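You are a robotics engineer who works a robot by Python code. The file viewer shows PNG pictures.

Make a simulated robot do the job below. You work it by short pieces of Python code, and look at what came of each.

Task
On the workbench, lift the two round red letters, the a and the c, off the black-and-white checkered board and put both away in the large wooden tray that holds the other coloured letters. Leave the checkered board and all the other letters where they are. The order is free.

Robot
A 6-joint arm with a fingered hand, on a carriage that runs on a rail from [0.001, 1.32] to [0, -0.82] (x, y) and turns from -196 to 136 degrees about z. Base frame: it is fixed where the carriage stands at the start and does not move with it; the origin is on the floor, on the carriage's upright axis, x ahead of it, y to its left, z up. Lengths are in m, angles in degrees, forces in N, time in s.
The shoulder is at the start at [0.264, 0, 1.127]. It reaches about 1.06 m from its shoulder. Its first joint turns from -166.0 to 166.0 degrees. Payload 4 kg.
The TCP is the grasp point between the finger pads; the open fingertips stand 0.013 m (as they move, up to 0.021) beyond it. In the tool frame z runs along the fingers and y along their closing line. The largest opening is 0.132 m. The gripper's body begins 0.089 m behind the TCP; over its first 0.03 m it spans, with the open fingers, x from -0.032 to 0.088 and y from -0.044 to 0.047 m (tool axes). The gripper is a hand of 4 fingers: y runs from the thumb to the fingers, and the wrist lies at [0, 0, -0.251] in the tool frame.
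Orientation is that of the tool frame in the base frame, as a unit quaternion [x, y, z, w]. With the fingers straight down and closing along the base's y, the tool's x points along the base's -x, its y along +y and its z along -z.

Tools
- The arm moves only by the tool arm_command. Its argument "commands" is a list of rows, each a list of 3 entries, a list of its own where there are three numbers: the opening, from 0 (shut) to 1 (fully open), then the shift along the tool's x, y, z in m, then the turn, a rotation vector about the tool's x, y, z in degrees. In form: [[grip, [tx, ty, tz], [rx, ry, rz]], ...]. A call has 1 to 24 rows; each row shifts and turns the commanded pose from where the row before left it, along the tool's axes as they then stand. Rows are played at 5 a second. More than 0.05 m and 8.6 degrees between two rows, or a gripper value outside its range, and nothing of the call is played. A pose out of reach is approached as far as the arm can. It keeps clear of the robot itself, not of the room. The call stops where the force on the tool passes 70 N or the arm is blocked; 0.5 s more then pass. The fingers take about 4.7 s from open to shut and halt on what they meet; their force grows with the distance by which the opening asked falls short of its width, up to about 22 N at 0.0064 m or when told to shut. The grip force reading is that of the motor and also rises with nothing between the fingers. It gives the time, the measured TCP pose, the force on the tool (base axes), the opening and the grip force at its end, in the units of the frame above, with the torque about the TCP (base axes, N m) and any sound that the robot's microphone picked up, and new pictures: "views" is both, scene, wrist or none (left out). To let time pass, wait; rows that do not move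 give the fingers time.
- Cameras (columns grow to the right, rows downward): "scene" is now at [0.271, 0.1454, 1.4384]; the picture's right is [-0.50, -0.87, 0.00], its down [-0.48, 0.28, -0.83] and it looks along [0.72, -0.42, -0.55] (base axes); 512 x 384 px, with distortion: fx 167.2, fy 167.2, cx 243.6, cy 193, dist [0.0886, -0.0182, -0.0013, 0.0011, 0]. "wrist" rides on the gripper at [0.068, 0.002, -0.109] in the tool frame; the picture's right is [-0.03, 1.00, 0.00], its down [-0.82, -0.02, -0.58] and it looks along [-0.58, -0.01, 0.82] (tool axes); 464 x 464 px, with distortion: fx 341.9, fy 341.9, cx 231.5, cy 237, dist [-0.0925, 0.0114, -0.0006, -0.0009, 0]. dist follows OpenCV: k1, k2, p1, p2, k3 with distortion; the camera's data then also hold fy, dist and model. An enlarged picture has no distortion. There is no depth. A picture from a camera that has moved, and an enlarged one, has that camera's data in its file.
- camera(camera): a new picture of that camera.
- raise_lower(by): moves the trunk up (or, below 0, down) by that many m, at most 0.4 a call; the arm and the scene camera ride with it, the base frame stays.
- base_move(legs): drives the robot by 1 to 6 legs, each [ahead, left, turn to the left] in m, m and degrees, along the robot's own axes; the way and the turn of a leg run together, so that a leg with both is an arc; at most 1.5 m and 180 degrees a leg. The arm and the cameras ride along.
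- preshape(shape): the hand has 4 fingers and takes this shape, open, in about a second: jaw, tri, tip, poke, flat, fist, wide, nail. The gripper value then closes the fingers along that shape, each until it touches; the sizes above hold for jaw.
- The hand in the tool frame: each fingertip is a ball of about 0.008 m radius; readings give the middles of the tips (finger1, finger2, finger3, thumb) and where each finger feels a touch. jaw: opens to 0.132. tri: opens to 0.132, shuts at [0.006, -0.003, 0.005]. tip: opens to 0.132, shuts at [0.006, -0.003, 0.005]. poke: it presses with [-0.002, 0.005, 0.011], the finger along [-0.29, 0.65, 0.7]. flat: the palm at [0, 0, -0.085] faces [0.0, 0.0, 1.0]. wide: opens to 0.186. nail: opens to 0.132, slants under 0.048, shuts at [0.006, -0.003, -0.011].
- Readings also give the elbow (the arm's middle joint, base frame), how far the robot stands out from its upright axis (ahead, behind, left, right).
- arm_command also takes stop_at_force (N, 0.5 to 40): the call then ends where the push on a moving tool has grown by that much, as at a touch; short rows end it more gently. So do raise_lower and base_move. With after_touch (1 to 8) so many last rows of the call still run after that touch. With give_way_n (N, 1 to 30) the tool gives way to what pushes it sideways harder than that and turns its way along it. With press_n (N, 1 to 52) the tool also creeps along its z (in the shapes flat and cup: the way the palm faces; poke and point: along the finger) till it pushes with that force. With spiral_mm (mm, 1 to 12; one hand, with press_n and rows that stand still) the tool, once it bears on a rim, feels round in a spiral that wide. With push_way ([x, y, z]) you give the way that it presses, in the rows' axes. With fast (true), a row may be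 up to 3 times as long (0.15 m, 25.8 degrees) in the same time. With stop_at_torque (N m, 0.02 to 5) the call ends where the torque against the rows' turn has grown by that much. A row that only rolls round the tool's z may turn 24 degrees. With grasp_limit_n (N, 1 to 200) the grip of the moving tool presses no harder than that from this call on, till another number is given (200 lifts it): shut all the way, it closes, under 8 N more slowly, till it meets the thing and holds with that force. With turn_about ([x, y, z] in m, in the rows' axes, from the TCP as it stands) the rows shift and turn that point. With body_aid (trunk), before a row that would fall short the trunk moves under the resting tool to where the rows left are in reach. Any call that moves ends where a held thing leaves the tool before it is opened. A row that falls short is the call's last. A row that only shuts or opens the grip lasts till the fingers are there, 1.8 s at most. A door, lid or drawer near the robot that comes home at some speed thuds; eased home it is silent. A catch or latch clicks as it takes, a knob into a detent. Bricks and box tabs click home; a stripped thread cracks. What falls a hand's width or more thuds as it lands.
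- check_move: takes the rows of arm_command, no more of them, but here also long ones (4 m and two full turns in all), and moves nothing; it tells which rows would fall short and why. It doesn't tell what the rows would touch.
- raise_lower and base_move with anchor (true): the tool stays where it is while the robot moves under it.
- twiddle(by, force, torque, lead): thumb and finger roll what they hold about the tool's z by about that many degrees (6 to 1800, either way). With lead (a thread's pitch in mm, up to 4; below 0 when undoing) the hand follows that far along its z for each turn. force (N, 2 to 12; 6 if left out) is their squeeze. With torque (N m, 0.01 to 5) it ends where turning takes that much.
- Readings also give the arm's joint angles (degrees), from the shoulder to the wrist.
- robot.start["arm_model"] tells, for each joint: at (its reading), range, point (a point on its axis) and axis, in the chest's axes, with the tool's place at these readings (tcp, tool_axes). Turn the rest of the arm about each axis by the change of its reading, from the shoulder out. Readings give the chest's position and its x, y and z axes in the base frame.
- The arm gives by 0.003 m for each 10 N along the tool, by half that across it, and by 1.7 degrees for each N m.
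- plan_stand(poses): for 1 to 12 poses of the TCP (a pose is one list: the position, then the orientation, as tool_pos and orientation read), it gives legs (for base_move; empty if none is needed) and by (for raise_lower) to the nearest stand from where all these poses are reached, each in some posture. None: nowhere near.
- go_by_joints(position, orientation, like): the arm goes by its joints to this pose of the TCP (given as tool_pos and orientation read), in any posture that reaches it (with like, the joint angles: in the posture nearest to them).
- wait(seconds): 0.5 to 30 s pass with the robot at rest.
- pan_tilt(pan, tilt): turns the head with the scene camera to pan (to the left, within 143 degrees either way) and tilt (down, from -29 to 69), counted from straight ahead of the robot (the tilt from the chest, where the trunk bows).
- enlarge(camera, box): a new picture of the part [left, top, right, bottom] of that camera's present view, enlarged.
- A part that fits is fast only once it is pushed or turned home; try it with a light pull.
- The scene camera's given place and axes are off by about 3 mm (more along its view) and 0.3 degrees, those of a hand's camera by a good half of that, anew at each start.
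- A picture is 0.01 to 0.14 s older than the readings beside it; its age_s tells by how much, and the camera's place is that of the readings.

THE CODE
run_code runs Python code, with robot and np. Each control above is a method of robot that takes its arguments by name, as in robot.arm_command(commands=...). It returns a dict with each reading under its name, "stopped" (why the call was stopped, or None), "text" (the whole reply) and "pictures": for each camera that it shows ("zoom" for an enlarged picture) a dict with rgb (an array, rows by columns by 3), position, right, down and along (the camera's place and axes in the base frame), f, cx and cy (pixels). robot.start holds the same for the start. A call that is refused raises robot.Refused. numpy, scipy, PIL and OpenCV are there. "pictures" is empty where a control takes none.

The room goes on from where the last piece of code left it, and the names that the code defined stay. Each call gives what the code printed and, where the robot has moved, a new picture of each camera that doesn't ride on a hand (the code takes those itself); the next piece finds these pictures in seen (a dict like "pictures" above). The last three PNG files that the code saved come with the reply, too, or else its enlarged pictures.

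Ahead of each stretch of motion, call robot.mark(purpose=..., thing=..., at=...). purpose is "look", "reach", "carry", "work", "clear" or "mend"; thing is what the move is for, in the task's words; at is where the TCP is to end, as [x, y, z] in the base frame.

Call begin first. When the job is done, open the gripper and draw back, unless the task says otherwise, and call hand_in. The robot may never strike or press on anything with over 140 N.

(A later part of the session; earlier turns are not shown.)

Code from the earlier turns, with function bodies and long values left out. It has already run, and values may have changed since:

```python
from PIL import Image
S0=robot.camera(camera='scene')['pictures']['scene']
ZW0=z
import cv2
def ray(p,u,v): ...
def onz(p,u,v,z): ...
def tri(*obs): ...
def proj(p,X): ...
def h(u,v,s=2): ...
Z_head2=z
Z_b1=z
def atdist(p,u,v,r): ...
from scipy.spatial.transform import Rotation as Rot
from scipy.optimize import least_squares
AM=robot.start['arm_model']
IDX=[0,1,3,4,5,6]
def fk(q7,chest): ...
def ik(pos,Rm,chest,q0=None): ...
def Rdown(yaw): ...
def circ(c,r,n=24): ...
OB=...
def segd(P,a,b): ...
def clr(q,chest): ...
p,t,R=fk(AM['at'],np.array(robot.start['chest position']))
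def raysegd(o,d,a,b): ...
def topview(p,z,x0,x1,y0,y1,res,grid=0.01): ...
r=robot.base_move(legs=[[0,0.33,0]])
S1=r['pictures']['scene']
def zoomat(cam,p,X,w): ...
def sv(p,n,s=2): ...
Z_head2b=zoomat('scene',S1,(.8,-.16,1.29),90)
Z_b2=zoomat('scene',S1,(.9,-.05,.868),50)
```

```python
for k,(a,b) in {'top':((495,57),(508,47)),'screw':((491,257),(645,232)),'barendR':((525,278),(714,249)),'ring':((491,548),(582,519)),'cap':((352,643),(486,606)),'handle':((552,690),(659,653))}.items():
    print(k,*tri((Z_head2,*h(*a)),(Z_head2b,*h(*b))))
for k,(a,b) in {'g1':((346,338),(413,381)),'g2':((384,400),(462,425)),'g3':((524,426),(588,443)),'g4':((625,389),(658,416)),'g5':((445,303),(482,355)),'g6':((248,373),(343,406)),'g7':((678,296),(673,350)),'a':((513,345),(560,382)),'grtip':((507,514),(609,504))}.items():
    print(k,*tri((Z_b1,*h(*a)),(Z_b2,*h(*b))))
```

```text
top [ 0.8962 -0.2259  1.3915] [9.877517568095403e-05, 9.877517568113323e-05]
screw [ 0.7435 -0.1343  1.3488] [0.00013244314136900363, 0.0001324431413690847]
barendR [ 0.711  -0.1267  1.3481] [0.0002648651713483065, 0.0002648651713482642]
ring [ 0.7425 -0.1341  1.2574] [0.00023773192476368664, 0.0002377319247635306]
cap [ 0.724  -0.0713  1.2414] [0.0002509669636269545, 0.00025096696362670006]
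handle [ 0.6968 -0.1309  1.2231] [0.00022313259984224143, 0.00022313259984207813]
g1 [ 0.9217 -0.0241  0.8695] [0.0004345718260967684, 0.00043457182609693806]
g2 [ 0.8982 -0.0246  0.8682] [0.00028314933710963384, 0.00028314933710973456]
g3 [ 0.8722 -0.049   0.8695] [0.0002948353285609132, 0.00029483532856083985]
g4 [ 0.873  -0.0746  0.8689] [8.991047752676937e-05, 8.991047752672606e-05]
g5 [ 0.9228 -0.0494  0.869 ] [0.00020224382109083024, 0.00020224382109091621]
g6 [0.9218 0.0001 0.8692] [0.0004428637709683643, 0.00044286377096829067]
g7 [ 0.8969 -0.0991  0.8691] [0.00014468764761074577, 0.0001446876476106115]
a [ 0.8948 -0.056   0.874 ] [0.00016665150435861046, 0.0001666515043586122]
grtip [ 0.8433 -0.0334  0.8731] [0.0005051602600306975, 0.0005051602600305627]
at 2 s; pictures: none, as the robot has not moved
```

```python
from scipy.interpolate import CubicSpline, PchipInterpolator
OB=np.vstack([circ((.7425,-.134,1.243),.046),circ((.724,-.071,1.24),.019),circ((.697,-.131,1.222),.008),[[.711,-.127,1.348],[.72,-.11,1.348],[.705,-.113,1.3]]]+[circ((.897,-.226,z),.014,8) for z in np.arange(.87,1.4,.02)]+[circ((1.12,.155,z),.014,8) for z in np.arange(.87,1.4,.02)])
def state():
    return robot.camera(camera='wrist')
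st=state();print(st.keys())
LAST=r
def pose(r): return np.array(r['tool_pos']),Rot.from_quat(r['orientation'])
def plan(p0,R0,wps,R1,g0,g1,n=None,vmax=.042,rot_by=1.0):
    P=np.vstack([p0]+[np.array(w,float) for w in wps]);s=np.r_[0,np.cumsum(np.linalg.norm(np.diff(P,axis=0),axis=1))]
    ss=np.linspace(0,s[-1],400)
    Q=np.c_[CubicSpline(s,P[:,:2],bc_type='natural')(ss),PchipInterpolator(s,P[:,2])(ss)]
    L=np.r_[0,np.cumsum(np.linalg.norm(np.diff(Q,axis=0),axis=1))]
    rv=(R0.inv()*R1).as_rotvec()
    if n is None: n=int(np.ceil(max(L[-1]/vmax,np.degrees(np.linalg.norm(rv))/7.5/rot_by)))+2
    w=np.ones(n)
    if n>=4: w[0]=w[-1]=.35;w[1]=w[-2]=.72
    u=np.cumsum(w)/w.sum()
    return [(np.array([np.interp(t*L[-1],L,Q[:,k]) for k in range(3)]),R0*Rot.from_rotvec(rv*min(1,t/rot_by)),g0+(g1-g0)*min(1,(i+1)/n*1.4)) for i,t in enumerate(u)]
def rows(p0,R0,pl):
    out=[];p,R=p0,R0
    for p1,R1,g in pl:
        out.append([float(g),R.inv().apply(p1-p).tolist(),np.degrees((R.inv()*R1).as_rotvec()).tolist()]);p,R=p1,R1
    return out
def audit(pl,chest,q):
    for p,R,g in pl:
        q,e=ik(p,R.as_matrix(),np.array(chest),q);print(p,np.round(q[IDX]),f'e{e*1000:.0f}',np.round(clr(q,np.array(chest)),3))
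RD=lambda y:Rot.from_matrix(Rdown(y))
p0,R0=pose(r);p0=p0-[0,0,.2]
pl=plan(p0,R0,[(.53,-.05,.958),(.70,.075,.95),(.83,.02,.935),(.89,-.052,.915)],RD(-17),1,.34)
audit(pl,np.array(r['chest position'])-[0,0,.2],r['joint angles'])
```

```text
dict_keys(['stopped', 'text', 'taken', 'pictures'])
[ 0.394  -0.2983  0.9587] [  78.   34.   70.    0.   77. -168.] e0 [0.41  0.323 0.338]
[ 0.4056 -0.2723  0.9587] [  77.   30.   76.    0.   74. -166.] e0 [0.417 0.308 0.316]
[ 0.4222 -0.2364  0.9586] [  75.   26.   83.    0.   71. -163.] e0 [0.428 0.285 0.287]
[ 0.4394 -0.2008  0.9586] [  72.   22.   89.    0.   69. -159.] e0 [0.44  0.259 0.259]
[ 0.4576 -0.1656  0.9585] [  69.   18.   94.    0.   67. -155.] e0 [0.454 0.234 0.234]
[ 0.4768 -0.1311  0.9584] [  65.   15.   99.    0.   66. -151.] e0 [0.468 0.213 0.213]
[ 0.4975 -0.0974  0.9582] [  62.   12.  103.    0.   65. -146.] e0 [0.481 0.195 0.195]
[ 0.5195 -0.0645  0.9581] [  57.   10.  106.    0.   64. -141.] e0 [0.492 0.182 0.182]
[ 0.5431 -0.0328  0.9578] [  53.    9.  108.    0.   64. -136.] e0 [0.501 0.169 0.169]
[ 0.5685 -0.0025  0.9571] [  48.    8.  109.    0.   63. -130.] e0 [0.505 0.154 0.154]
[0.5963 0.0255 0.9559] [  43.    8.  109.    0.   63. -124.] e0 [0.504 0.145 0.145]
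[0.6275 0.0497 0.9543] [  38.    9.  108.    0.   63. -118.] e0 [0.496 0.14  0.14 ]
[0.6627 0.0675 0.9523] [  34.   11.  105.    0.   64. -113.] e0 [0.48  0.138 0.138]
[0.7013 0.075  0.9499] [  30.   15.  100.    0.   65. -109.] e0 [0.454 0.135 0.135]
[0.7403 0.0702 0.9469] [  29.   20.   94.    0.   66. -106.] e0 [0.422 0.13  0.13 ]
[0.777  0.0562 0.943 ] [  28.   25.   86.    0.   69. -105.] e0 [0.387 0.127 0.127]
[0.8105 0.0358 0.9384] [  28.   31.   78.    0.   72. -104.] e0 [0.352 0.123 0.129]
[0.8402 0.0103 0.9328] [  29.   37.   68.    0.   75. -104.] e0 [0.318 0.115 0.135]
[ 0.8656 -0.0189  0.9251] [  30.   43.   58.    0.   79. -104.] e0 [0.287 0.107 0.14 ]
[ 0.8822 -0.0411  0.9184] [  31.   48.   49.    0.   82. -104.] e0 [0.268 0.103 0.142]
[ 0.89  -0.052  0.915] [  32.   51.   44.    0.   85. -105.] e0 [0.26  0.104 0.145]
at 2 s; pictures: none, as the robot has not moved
```

```python
robot.mark(purpose='reach',thing='red letter a',at=[0.895,-0.057,0.875])
r=robot.raise_lower(by=-0.22);print(r['stopped'],r['tool_pos'],r['chest position'])
assert r['stopped'] is None
r=robot.preshape(shape='nail');print(r['fingertips'])
p0,R0=pose(r)
pl=plan(p0,R0,[(.53,-.05,.95),(.66,.065,.95),(.77,.06,.943)],RD(-17),1,.335)
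r=robot.arm_command(commands=rows(p0,R0,pl),views='both');print(r['text'])
W1=r['pictures']['wrist'];sv(W1,'w0.png');S2=r['pictures']['scene'];sv(S2,'s0.png',3);R_1=r
```

```text
None [0.3994, -0.3119, 0.9382] [0.3193, 0.3305, 0.9086]
[[0.018, 0.074, 0.0055], [-0.0174, 0.0737, 0.0054], [-0.0185, -0.0747, 0.0048], [0.0178, -0.0739, 0.0049]]
time: 10.2
tool_pos: [0.7715, 0.0621, 0.9413]
orientation: [0.146, 0.989, 0.001, -0.003]
contact_force: [0.2, -0.4, -0.3]
moment: [-0.02, 0.01, 0.0]
grip_width: 0.0434
grasp_force: 0.1
shape: nail
fingertips: [[0.0174, 0.0298, -0.0105], [-0.0182, 0.0299, -0.0114], [-0.0182, -0.0309, -0.0113], [0.0184, -0.0301, -0.0107]]
joint angles: [31.0, 17.4, 0.0, 95.3, 0.0, 67.7, -103.9]
elbow: [0.4623, 0.2454, 1.3025]
joints allow a turn about the tool's z of: [270.0, -60.0]
trunk travel left (down, up): [-0.223, 0.405]
robot x, y, heading: [0.0011, 0.3297, 0.2]
stands out: [0.83, 0.3, 1.221, 1.38]
chest position: [0.3193, 0.3305, 0.9086]
chest axes: [[1.0, 0.0037, -0.0001], [-0.0037, 1.0, 0.0], [0.0001, 0.0, 1.0]]
head pan, tilt: [-30.1, 33.5]
at 10 s; pictures: scene, w0.png, s0.png
```

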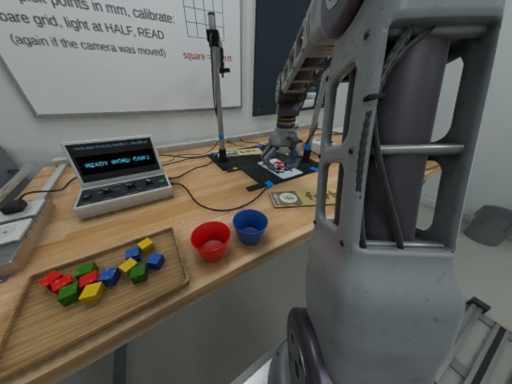

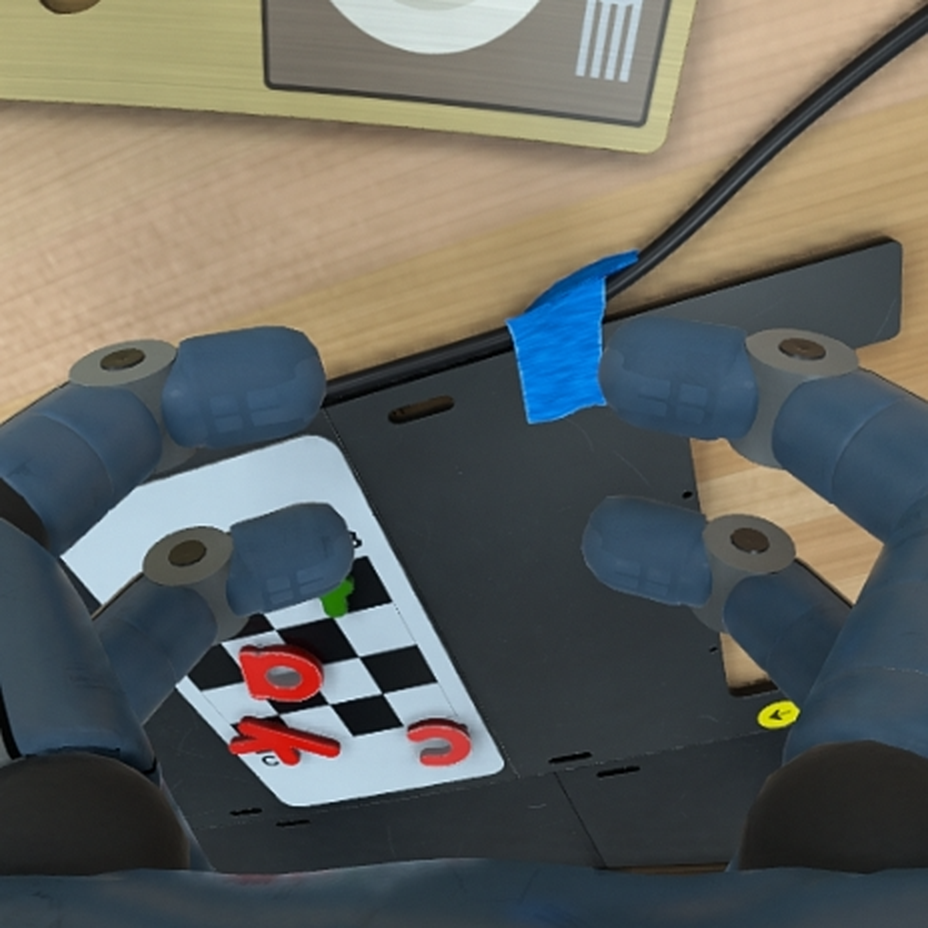

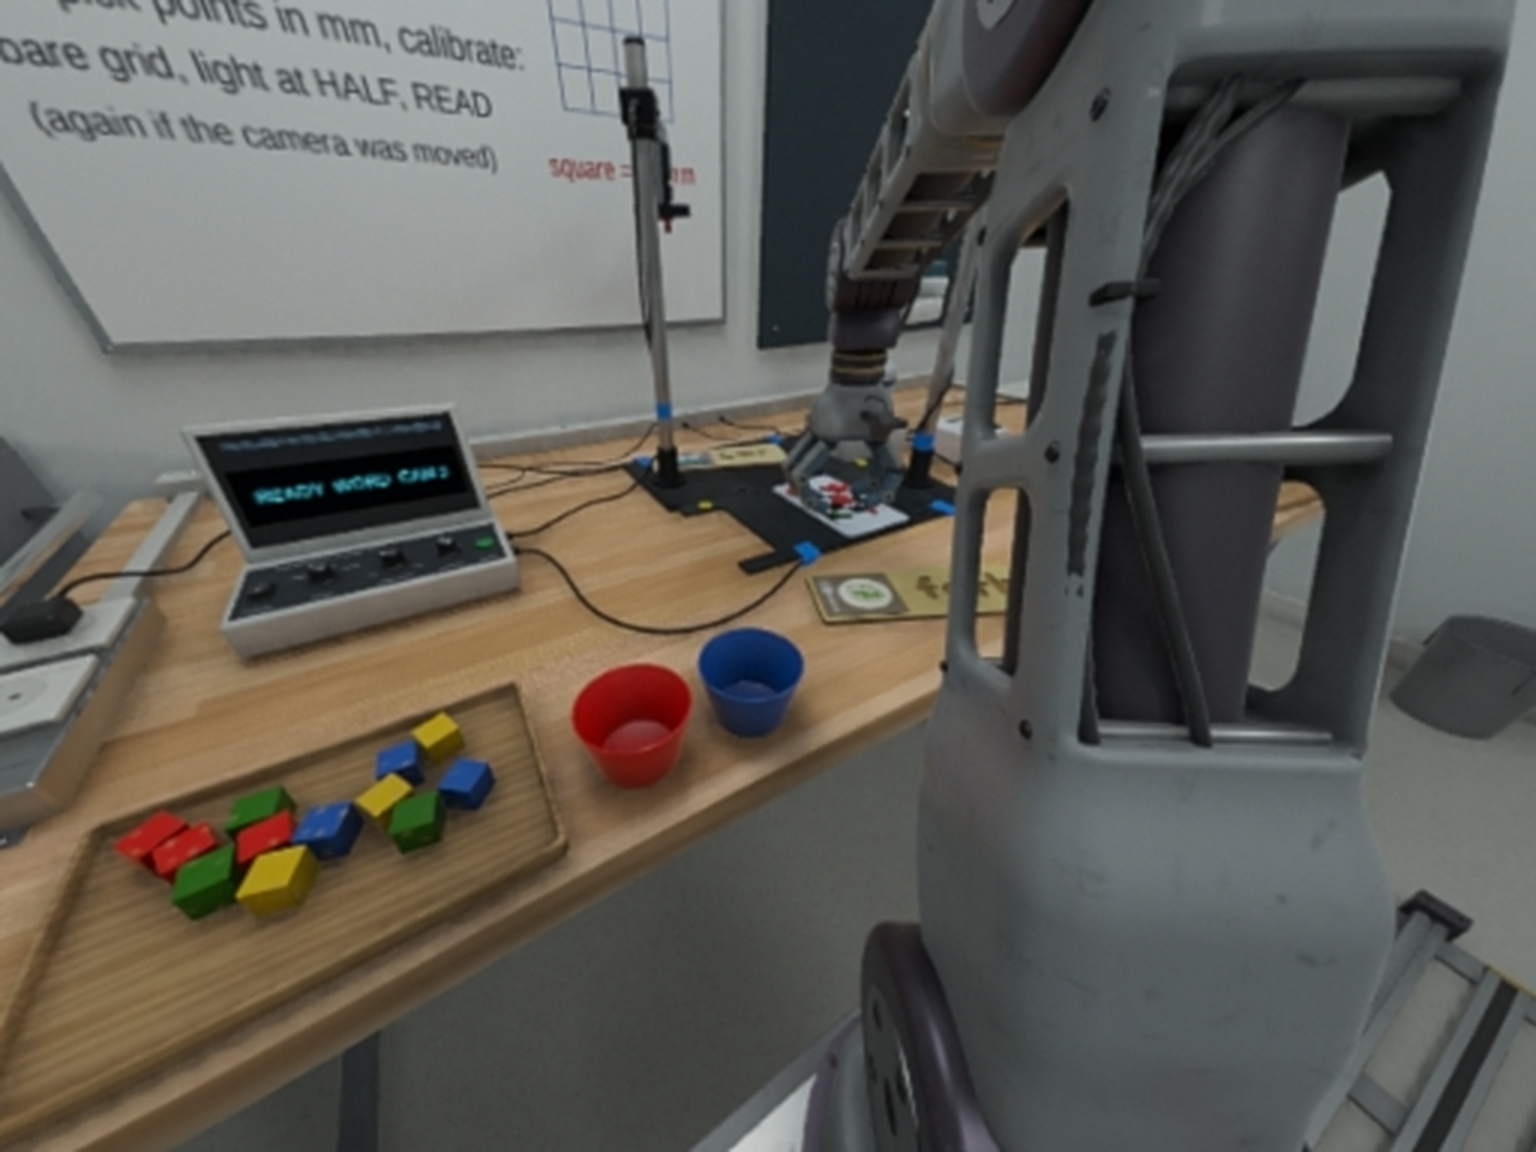

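```python
ZW1=robot.enlarge(camera='wrist',box=[85,250,265,430])['pictures']['zoom']
Image.fromarray(topview(ZW1,.873,.82,1.0,-.13,.03,.0002)).save('z0.png')
z=robot.enlarge(camera='wrist',box=[270,140,450,320])['pictures']['zoom'];sv(z,'z1.png')
ZS2=zoomat('scene',S2,(.77,.06,.98),60);sv(ZS2,'z2.png')
p,t,R=fk(r['joint angles'],np.array(r['chest position']));print(p,t)
for uv in [(830,250),(828,290),(918,290),(905,330),(833,330),(950,235),(975,200),(865,170),(905,80)]:
    o,d=ray(S2,*h(*uv,3));print(uv,[round(raysegd(o,d,a,b),3) for a,b in [(p[3],p[4]),(p[4],p[5]),(p[5],t)]])
p0,R0=pose(r)
audit(plan(p0,R0,[(.85,.01,.925),(.896,-.05,.90),(.896,-.056,.866)],RD(-17),1,1),r['chest position'],r['joint angles'])
```

```text
[[0.3193 0.3305 0.7461]
 [0.3193 0.3305 0.9086]
 [0.3519 0.3109 1.03  ]
 [0.4607 0.2455 1.3012]
 [0.5691 0.1803 1.2917]
 [0.7714 0.0588 1.193 ]
 [0.7709 0.0591 1.123 ]] [0.7699 0.0598 0.9417]
(830, 250) [np.float64(0.112), np.float64(0.048), np.float64(0.048)]
(828, 290) [np.float64(0.126), np.float64(0.047), np.float64(0.044)]
(918, 290) [np.float64(0.103), np.float64(0.045), np.float64(0.043)]
(905, 330) [np.float64(0.124), np.float64(0.065), np.float64(0.038)]
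(833, 330) [np.float64(0.14), np.float64(0.063), np.float64(0.034)]
(950, 235) [np.float64(0.075), np.float64(0.035), np.float64(0.066)]
(975, 200) [np.float64(0.059), np.float64(0.033), np.float64(0.089)]
(865, 170) [np.float64(0.078), np.float64(0.045), np.float64(0.074)]
(905, 80) [np.float64(0.051), np.float64(0.042), np.float64(0.123)]
[0.7822 0.0566 0.9399] [  31.   19.   93.   -0.   68. -104.] e0 [0.387 0.131 0.131]
[0.8038 0.0449 0.9362] [  31.   22.   89.   -0.   69. -104.] e0 [0.365 0.129 0.133]
[0.8319 0.0259 0.9298] [  31.   27.   82.   -0.   71. -104.] e0 [0.334 0.126 0.14 ]
[0.8568 0.003  0.9231] [  31.   32.   75.   -0.   73. -104.] e0 [0.305 0.12  0.149]
[ 0.8784 -0.0229  0.9158] [  32.   37.   67.   -0.   76. -105.] e0 [0.277 0.113 0.151]
[ 0.8954 -0.0488  0.9015] [  33.   42.   60.   -0.   77. -106.] e0 [0.254 0.109 0.158]
[ 0.8968 -0.0552  0.878 ] [  34.   44.   62.   -0.   75. -107.] e0 [0.249 0.115 0.157]
[ 0.896 -0.056  0.866] [  34.   44.   63.    0.   73. -107.] e0 [0.248 0.119 0.156]
at 10 s; pictures: z0.png, z1.png, z2.png
```

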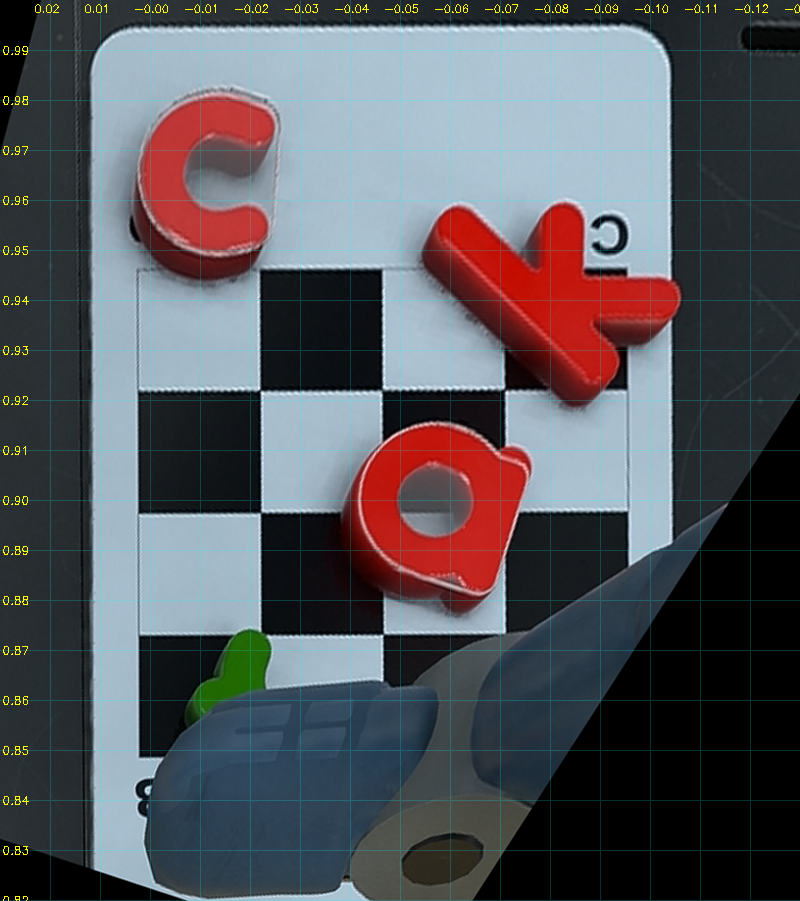

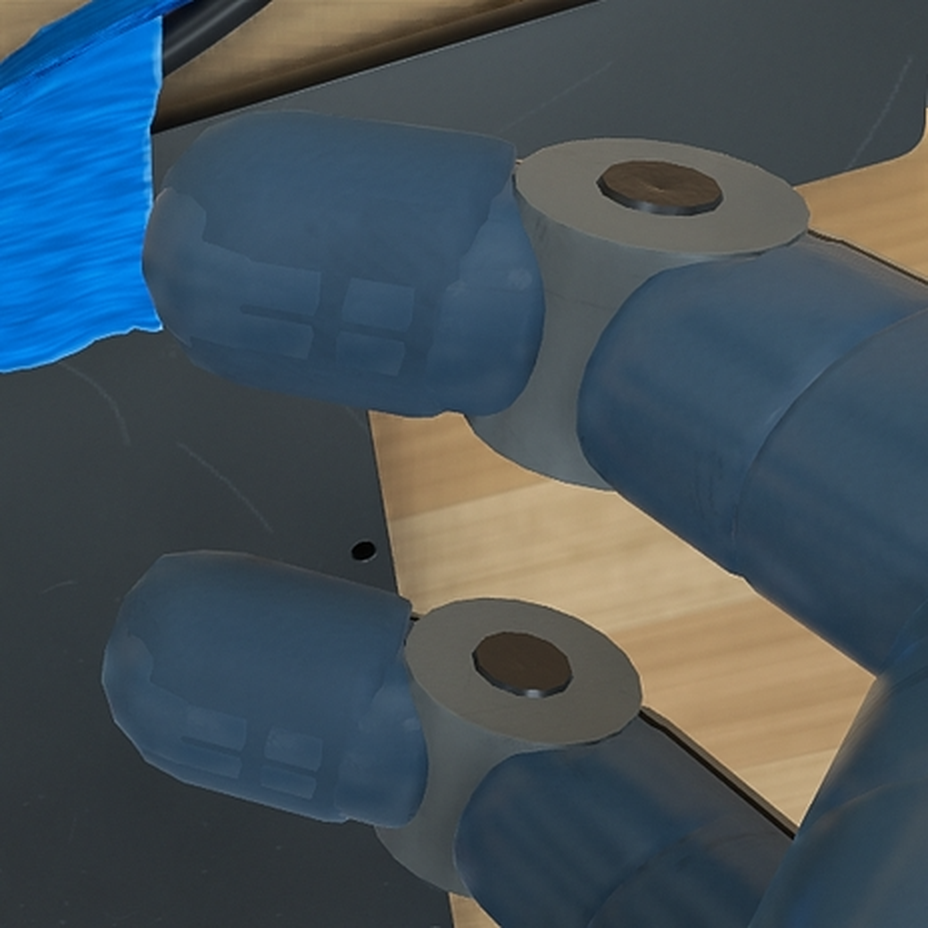

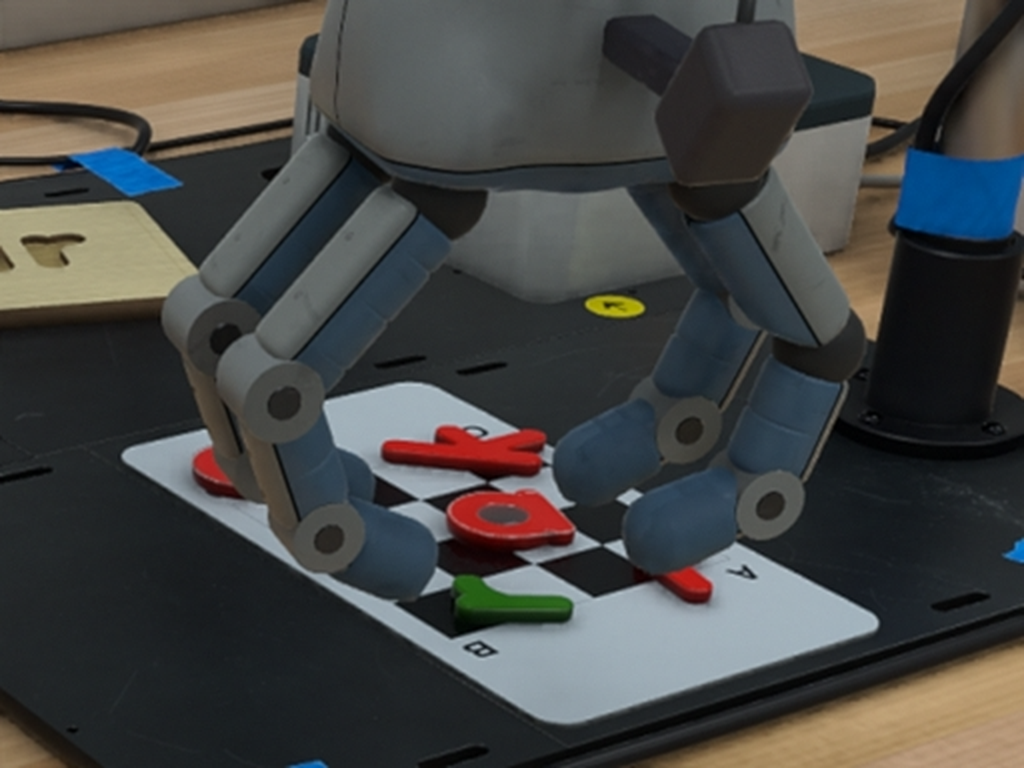

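```python
from scipy import ndimage as ndi
res=.00025;X1,Y1=1.02,.06
tv=topview(Z_b1,.872,.79,X1,-.15,Y1,res,0).astype(int)
red=(tv[...,0]>150)&(tv[...,0]>tv[...,1]+70);grn=(tv[...,1]>75)&(tv[...,1]>tv[...,0]+30)&(tv[...,1]>tv[...,2]+30)
lab,n=ndi.label(ndi.binary_opening(red|grn,iterations=2))
def px(x,y): return int((X1-x)/res),int((Y1-y)/res)
PT={}
for i in range(1,n+1):
    rr,cc=np.nonzero(lab==i)
    if len(rr)>1500:
        P=np.c_[X1-rr*res,Y1-cc*res];c=P.mean(0)
        nm=min({'c':(.966,-.012),'a':(.9,-.058),'k':(.94,-.08),'r':(.85,-.079),'g':(.857,-.023)}.items(),key=lambda kv:np.linalg.norm(c-kv[1]))[0]
        PT[nm]=P;print(nm,c,P.min(0),P.max(0))
def foot(c,yaw,xs,half,others,close=(True,False)):
    ey=np.array([-np.sin(np.radians(yaw)),np.cos(np.radians(yaw))]);ex=-np.array([np.cos(np.radians(yaw)),np.sin(np.radians(yaw))])
    O=np.vstack([PT[k][::3] for k in others]);out=[]
    for x,cl in zip(xs,close):
        m=c+ex*x
        out.append(min(segd(O,m+s*ey*(0 if not cl else .02),m+s*ey*(half+.003)) for s in(1,-1))-.0075)
    return out
A=PT['a'].mean(0)
for yaw in range(-180,180,10):
    ey=np.array([-np.sin(np.radians(yaw)),np.cos(np.radians(yaw))]);w=PT['a']@ey
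    c=A+ey*((w.max()+w.min())/2-A@ey);half=np.ptp(w)/2+.005+.008
    print(yaw,'w %.4f'%np.ptp(w),'pair',np.round(foot(c,yaw,[0,-.036],half,'ckrg'),4),'four',np.round(foot(c,yaw,[.018,-.018],.026,'ckrg',(True,True)),4))
```

```text
c [ 0.963  -0.0106] [ 0.9473 -0.0248] [0.9783 0.001 ]
k [ 0.94   -0.0814] [ 0.921 -0.105] [ 0.9565 -0.058 ]
a [ 0.8964 -0.0584] [ 0.8788 -0.0753] [ 0.9125 -0.0413]
g [ 0.8553 -0.0216] [ 0.8413 -0.0363] [ 0.8715 -0.0085]
r [ 0.8492 -0.078 ] [ 0.8315 -0.0922] [ 0.8622 -0.069 ]
-180 w 0.0340 pair [ 0.0171 -0.0074] four [-0.0009  0.0031]
-170 w 0.0350 pair [ 0.0113 -0.0066] four [-0.0039  0.0035]
-160 w 0.0352 pair [ 0.0054 -0.0051] four [-0.0041  0.007 ]
-150 w 0.0351 pair [-0.0001 -0.0051] four [-0.0033  0.0117]
-140 w 0.0344 pair [-0.0034 -0.0064] four [-0.001   0.0119]
-130 w 0.0332 pair [-0.0026 -0.0075] four [0.0021 0.006 ]
-120 w 0.0319 pair [-0.0009 -0.0075] four [0.0043 0.0006]
-110 w 0.0309 pair [ 0.0017 -0.0075] four [ 0.0029 -0.0032]
-100 w 0.0322 pair [ 0.0041 -0.0074] four [ 0.0048 -0.0033]
-90 w 0.0337 pair [ 0.0074 -0.0061] four [ 0.0092 -0.0031]
-80 w 0.0350 pair [ 0.0018 -0.0075] four [ 0.0108 -0.0005]
-70 w 0.0358 pair [-0.0031 -0.0075] four [0.0136 0.0021]
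-60 w 0.0360 pair [-0.0037 -0.0075] four [0.0077 0.0055]
-50 w 0.0356 pair [ 0.0007 -0.0075] four [0.0022 0.0095]
-40 w 0.0349 pair [ 0.0066 -0.0059] four [-0.002   0.0139]
-30 w 0.0337 pair [ 0.0125 -0.0075] four [-0.0026  0.0116]
-20 w 0.0324 pair [ 0.0181 -0.0075] four [0.0003 0.0077]
-10 w 0.0330 pair [ 0.0218 -0.0075] four [0.0049 0.0038]
0 w 0.0340 pair [ 0.0171 -0.0074] four [ 0.0031 -0.0009]
10 w 0.0350 pair [ 0.0113 -0.0075] four [ 0.0035 -0.0039]
20 w 0.0352 pair [ 0.0054 -0.0075] four [ 0.007  -0.0041]
30 w 0.0351 pair [-0.0001 -0.0075] four [ 0.0117 -0.0033]
40 w 0.0344 pair [-0.0034 -0.0069] four [ 0.0119 -0.001 ]
50 w 0.0332 pair [-0.0026 -0.    ] four [0.006  0.0021]
60 w 0.0319 pair [-0.0009  0.0089] four [0.0006 0.0043]
70 w 0.0309 pair [0.0017 0.0015] four [-0.0032  0.0029]
80 w 0.0322 pair [ 0.0041 -0.0074] four [-0.0033  0.0048]
90 w 0.0337 pair [ 0.0074 -0.0074] four [-0.0031  0.0092]
100 w 0.0350 pair [ 0.0018 -0.0047] four [-0.0005  0.0108]
110 w 0.0358 pair [-0.0031 -0.0047] four [0.0021 0.0136]
120 w 0.0360 pair [-0.0037  0.0002] four [0.0055 0.0077]
130 w 0.0356 pair [0.0007 0.0009] four [0.0095 0.0022]
140 w 0.0349 pair [ 0.0066 -0.0005] four [ 0.0139 -0.002 ]
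150 w 0.0337 pair [ 0.0125 -0.0048] four [ 0.0116 -0.0026]
160 w 0.0324 pair [ 0.0181 -0.0075] four [0.0077 0.0003]
170 w 0.0330 pair [ 0.0218 -0.0075] four [0.0038 0.0049]
at 10 s; pictures: none, as the robot has not moved
```

```python
p0,R0=pose(r)
T=p0+R0.apply(np.array(r['fingertips']))
z=zoomat('scene',S2,T.mean(0),34)
im=cv2.resize(z['rgb'],None,fx=2,fy=2,interpolation=cv2.INTER_CUBIC)
im=(255*(im/255.)**.6).astype(np.uint8)
for t in T:
    u,v=proj(z,t)[0];d=(t-z['position'])@z['along'];cv2.circle(im,(int(2*u),int(2*v)),int(2*z['f']*.008/d),(255,255,0),1)
Image.fromarray(im).save('z0.png')
im=cv2.resize(W1['rgb'],None,fx=2,fy=2,interpolation=cv2.INTER_CUBIC)
for t in T:
    u,v=proj(W1,t)[0];d=(t-W1['position'])@W1['along'];cv2.circle(im,(int(2*u),int(2*v)),int(2*W1['f']*.008/d),(255,255,0),1)
Image.fromarray(im).save('z1.png')
```

```text
at 10 s; pictures: z0.png, z1.png
```

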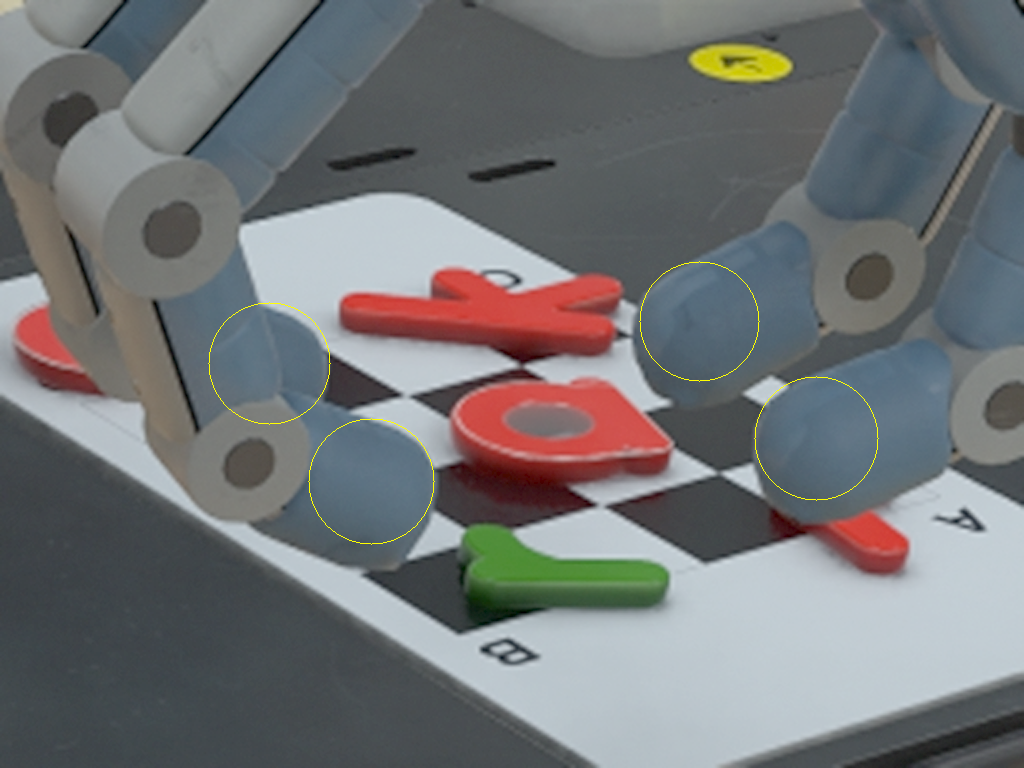

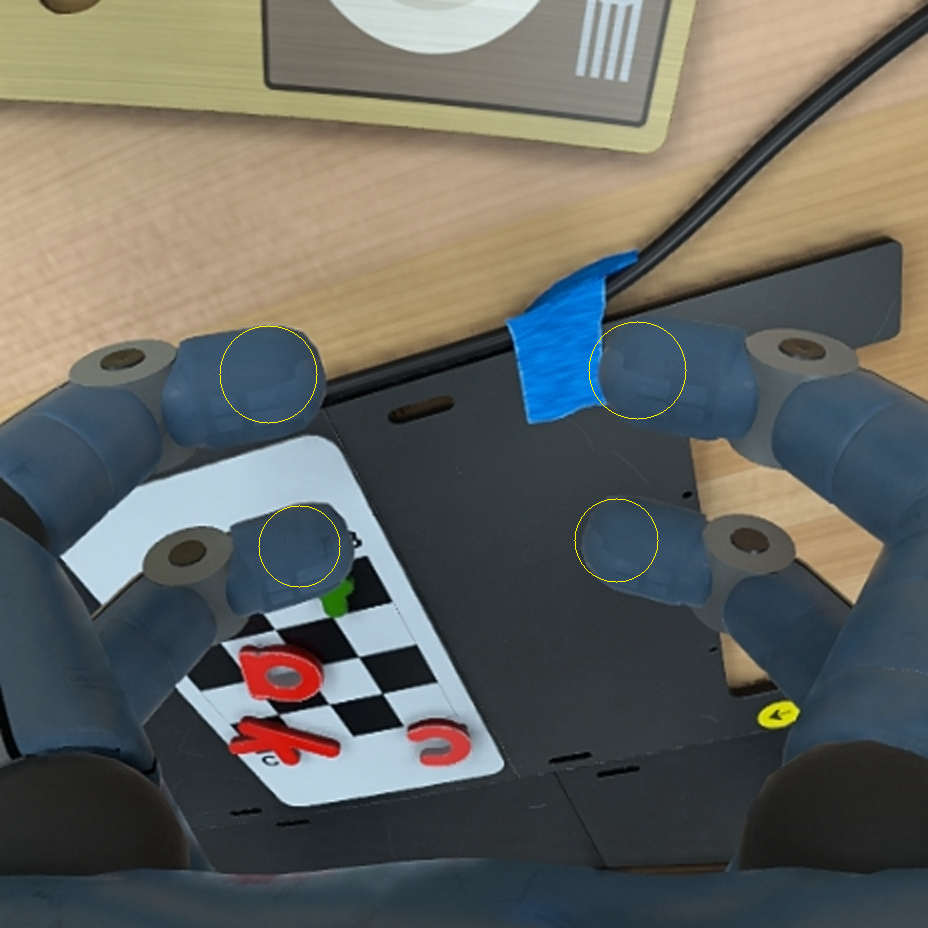

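```python
def axes(yaw):
    a=np.radians(yaw);return -np.array([np.cos(a),np.sin(a)]),np.array([-np.sin(a),np.cos(a)])
def foot2(c,yaw,op,others):
    ex,ey=axes(yaw);out={}
    for k in others:
        u=(PT[k]-c)@ex;v=abs((PT[k]-c)@ey);o=[]
        for x in(0,-.036):
            o.append(np.hypot(np.maximum(abs(u-x)-.0055,0),np.maximum(v-(op/2+.008+.0055),0)).min())
        out[k]=np.round(np.array(o)*1000,1)
    return out
for yaw in [44,46,48,50,55,60]: print(yaw,foot2(A,yaw,.041,'ckrg'))
ex,ey=axes(48);G=np.array([.898,-.0575])-.018*ex
pl=plan(p0,R0,[(.85,.012,.928),(G[0],G[1],.897)],RD(48),.335,.315)
print(robot.check_move(commands=rows(p0,R0,pl))['text'])
audit(pl,r['chest position'],r['joint angles'])
```

```text
44 {'c': array([57.8, 21.8]), 'k': array([3.7, 2.6]), 'r': array([30.8, 66.8]), 'g': array([ 9.9, 24. ])}
46 {'c': array([57.4, 21.4]), 'k': array([3.7, 3.8]), 'r': array([30.3, 66.3]), 'g': array([ 9.8, 22.4])}
48 {'c': array([56.9, 20.9]), 'k': array([3.6, 5. ]), 'r': array([29.8, 65.8]), 'g': array([ 9.9, 20.8])}
50 {'c': array([56.3, 20.3]), 'k': array([3.4, 6.2]), 'r': array([29.2, 65.2]), 'g': array([10.1, 19.2])}
55 {'c': array([54.5, 18.5]), 'k': array([3.5, 9. ]), 'r': array([27.5, 63.5]), 'g': array([11.3, 15.3])}
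60 {'c': array([52.3, 16.3]), 'k': array([ 3.7, 12.3]), 'r': array([25.6, 61.6]), 'g': array([13.1, 11.3])}
every row is in reach
fingertips at the last pose, as now bent (base frame): [[0.874, -0.038, 0.909], [0.898, -0.011, 0.909], [0.943, -0.052, 0.909], [0.919, -0.078, 0.909]]
[0.7775 0.0586 0.941 ] [  31.   18.   94.   -0.   68. -106.] e0 [0.391 0.13  0.13 ]
[0.7899 0.0514 0.9399] [  31.   20.   91.   -0.   69. -111.] e0 [0.379 0.129 0.13 ]
[0.8069 0.0412 0.9376] [  31.   23.   88.   -0.   70. -119.] e0 [0.361 0.127 0.131]
[0.8236 0.0307 0.9344] [  31.   26.   84.   -0.   71. -126.] e0 [0.344 0.126 0.135]
[0.8398 0.0196 0.9307] [  31.   29.   80.   -0.   72. -133.] e0 [0.326 0.124 0.141]
[0.8553 0.0078 0.9265] [  31.   31.   76.   -0.   73. -140.] e0 [0.309 0.123 0.148]
[ 0.8698 -0.0046  0.9209] [  31.   34.   71.   -0.   74. -148.] e0 [0.293 0.121 0.153]
[ 0.8835 -0.0174  0.914 ] [  32.   37.   67.   -0.   75. -155.] e0 [0.277 0.119 0.158]
[ 0.8965 -0.0303  0.9061] [  32.   40.   63.   -0.   77. -162.] e0 [0.263 0.119 0.164]
[ 0.9057 -0.0396  0.9001] [  32.   43.   60.   -0.   78. -168.] e0 [0.255 0.119 0.169]
[ 0.91   -0.0441  0.897 ] [  32.   44.   58.    0.   78. -170.] e0 [0.251 0.12  0.168]
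at 10 s; pictures: scene
```

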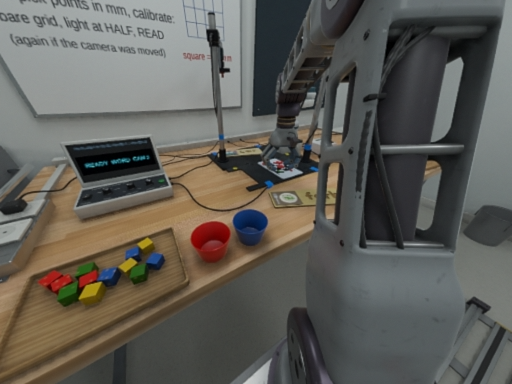

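```python
robot.mark(purpose='reach',thing='red letter a',at=[G[0],G[1],0.873])
r=robot.arm_command(commands=rows(p0,R0,pl),views='wrist');print(r['text'])
W2=r['pictures']['wrist'];sv(W2,'w0.png');R_2=r
def tipsview(r,p,z,x0,x1,y0,y1,res=.0002):
    im=topview(p,z,x0,x1,y0,y1,res);p0,R0=pose(r);T=p0+R0.apply(np.array(r['fingertips']))
    for t in T: cv2.circle(im,(int((y1-t[1])/res),int((x1-t[0])/res)),int(.0055/res),(255,255,0),1)
    m=(T[0]+T[3])/2;cv2.drawMarker(im,(int((y1-m[1])/res),int((x1-m[0])/res)),(255,255,0));print('tips',T,'mid',m)
    return im
ZW2=robot.enlarge(camera='wrist',box=[110,50,360,300])['pictures']['zoom']
Image.fromarray(tipsview(r,ZW2,.873,.83,.98,-.13,.02)).save('z0.png')
```

```text
time: 12.8
tool_pos: [0.9068, -0.0448, 0.8979]
orientation: [-0.403, 0.915, 0.001, 0.0]
contact_force: [-0.1, 0.7, -0.1]
moment: [0.01, 0.03, -0.02]
grip_width: 0.0426
grasp_force: 0.0
shape: nail
fingertips: [[0.0181, 0.029, -0.0108], [-0.0181, 0.0291, -0.0117], [-0.0179, -0.0297, -0.0113], [0.0183, -0.0289, -0.0109]]
joint angles: [32.8, 43.7, 0.0, 58.3, 0.0, 78.1, -170.2]
elbow: [0.5929, 0.1579, 1.189]
joints allow a turn about the tool's z of: [340.0, 0.0]
trunk travel left (down, up): [-0.223, 0.405]
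robot x, y, heading: [0.0011, 0.3297, 0.2]
stands out: [0.981, 0.3, 1.221, 1.38]
chest position: [0.3193, 0.3305, 0.9086]
chest axes: [[1.0, 0.0037, 0.0], [-0.0037, 1.0, 0.0], [0.0, 0.0, 1.0]]
head pan, tilt: [-30.1, 33.5]
tips [[ 0.8732 -0.0386  0.9087]
 [ 0.8976 -0.0118  0.9097]
 [ 0.9408 -0.0517  0.9092]
 [ 0.9158 -0.0778  0.9087]] mid [ 0.8945 -0.0582  0.9087]
at 13 s; pictures: scene, w0.png, z0.png
```

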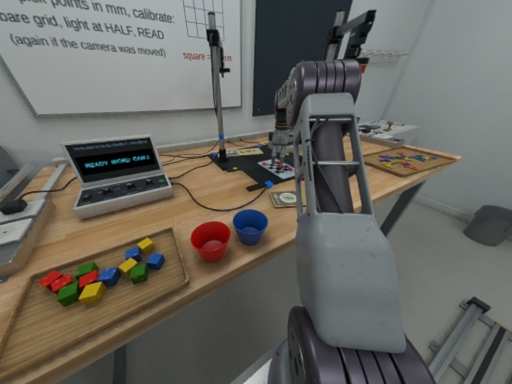

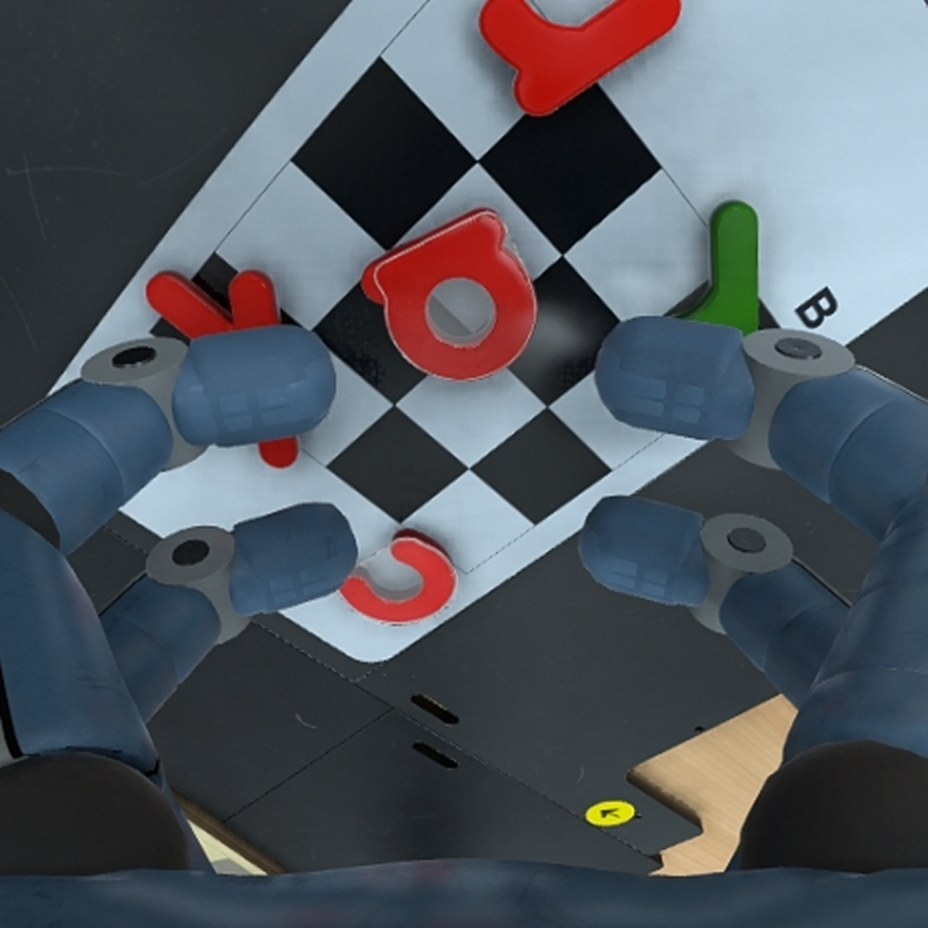

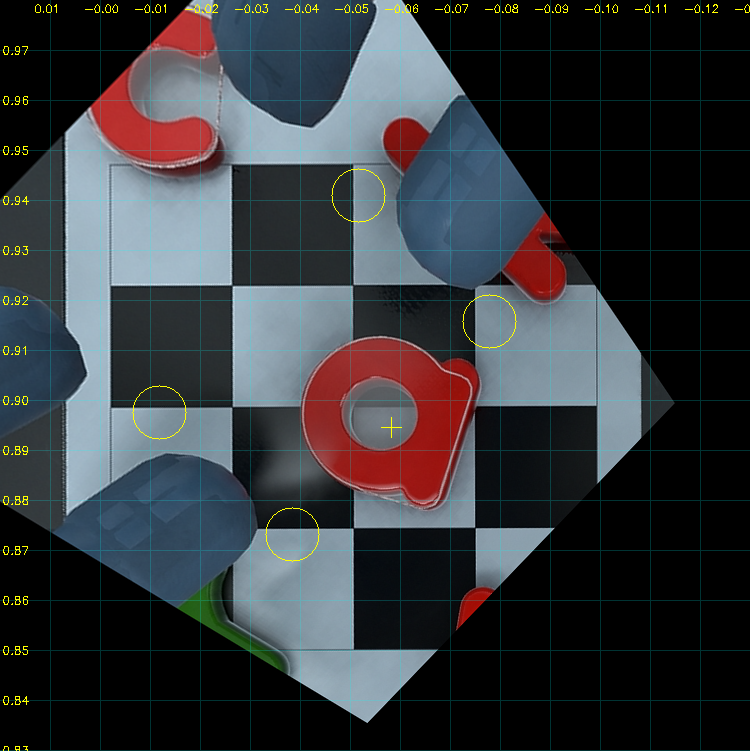

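```python
def rel(r,steps,g):
    p0,R0=pose(r);return [[g,R0.inv().apply(np.array(s,float)).tolist(),[0,0,0]] for s in steps]
def brief(r): print({k:r.get(k) for k in ['stopped','time','tool_pos','contact_force','grip_width','grasp_force','fingertips']},[l for l in r['text'].split('\n') if any(w in l for w in('touch','sound','heard','mean','short'))])
robot.mark(purpose='reach',thing='red letter a',at=[0.909,-0.0436,0.869])
r=robot.arm_command(commands=rel(r,[(.0013,.0007,-.009),(.001,.0005,-.009),(0,0,-.006)],.315),stop_at_force=4,views='wrist');brief(r)
sv(r['pictures']['wrist'],'w1.png')
r=robot.arm_command(commands=[[.315,[0,0,0],[0,0,0]]]*3,press_n=3,views='wrist');print(r['text'])
sv(r['pictures']['wrist'],'w0.png')
ZW3=robot.enlarge(camera='wrist',box=[110,50,360,300])['pictures']['zoom']
Image.fromarray(tipsview(r,ZW3,.873,.83,.98,-.13,.02)).save('z0.png')
```

```text
{'stopped': None, 'time': 14.2, 'tool_pos': [0.9107, -0.0433, 0.8736], 'contact_force': [0.1, 0.3, 0.3], 'grip_width': 0.0426, 'grasp_force': 0.1, 'fingertips': [[0.0181, 0.029, -0.0108], [-0.0181, 0.0291, -0.0117], [-0.0179, -0.0297, -0.0113], [0.0183, -0.0289, -0.0109]]} []
time: 15.1
tool_pos: [0.9112, -0.0438, 0.8697]
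orientation: [-0.406, 0.914, 0.0, 0.0]
contact_force: [0.8, 0.1, 1.7]
mean force: [0.18, -0.15, 0.33]
moment: [0.0, 0.02, 0.01]
grip_width: 0.0426
grasp_force: 0.0
shape: nail
fingertips: [[0.0181, 0.029, -0.0108], [-0.0181, 0.0291, -0.0117], [-0.0179, -0.0297, -0.0113], [0.0182, -0.0284, -0.0105]]
touch: [-, -, -, [0.0188, -0.0373, -0.0052]]
joint angles: [32.6, 44.6, 0.0, 60.7, 0.0, 74.7, -170.4]
elbow: [0.5972, 0.1547, 1.18]
joints allow a turn about the tool's z of: [340.0, 0.0]
trunk travel left (down, up): [-0.223, 0.405]
robot x, y, heading: [0.0011, 0.3297, 0.2]
stands out: [0.984, 0.3, 1.221, 1.38]
chest position: [0.3192, 0.3305, 0.9086]
chest axes: [[1.0, 0.0036, 0.0], [-0.0036, 1.0, 0.0], [0.0, 0.0, 1.0]]
head pan, tilt: [-30.1, 33.5]
tips [[ 0.8775 -0.0378  0.8805]
 [ 0.9017 -0.0109  0.8814]
 [ 0.9452 -0.0504  0.881 ]
 [ 0.9201 -0.0763  0.8802]] mid [ 0.8988 -0.0571  0.8803]
at 15 s; pictures: scene, w1.png, w0.png, z0.png
```

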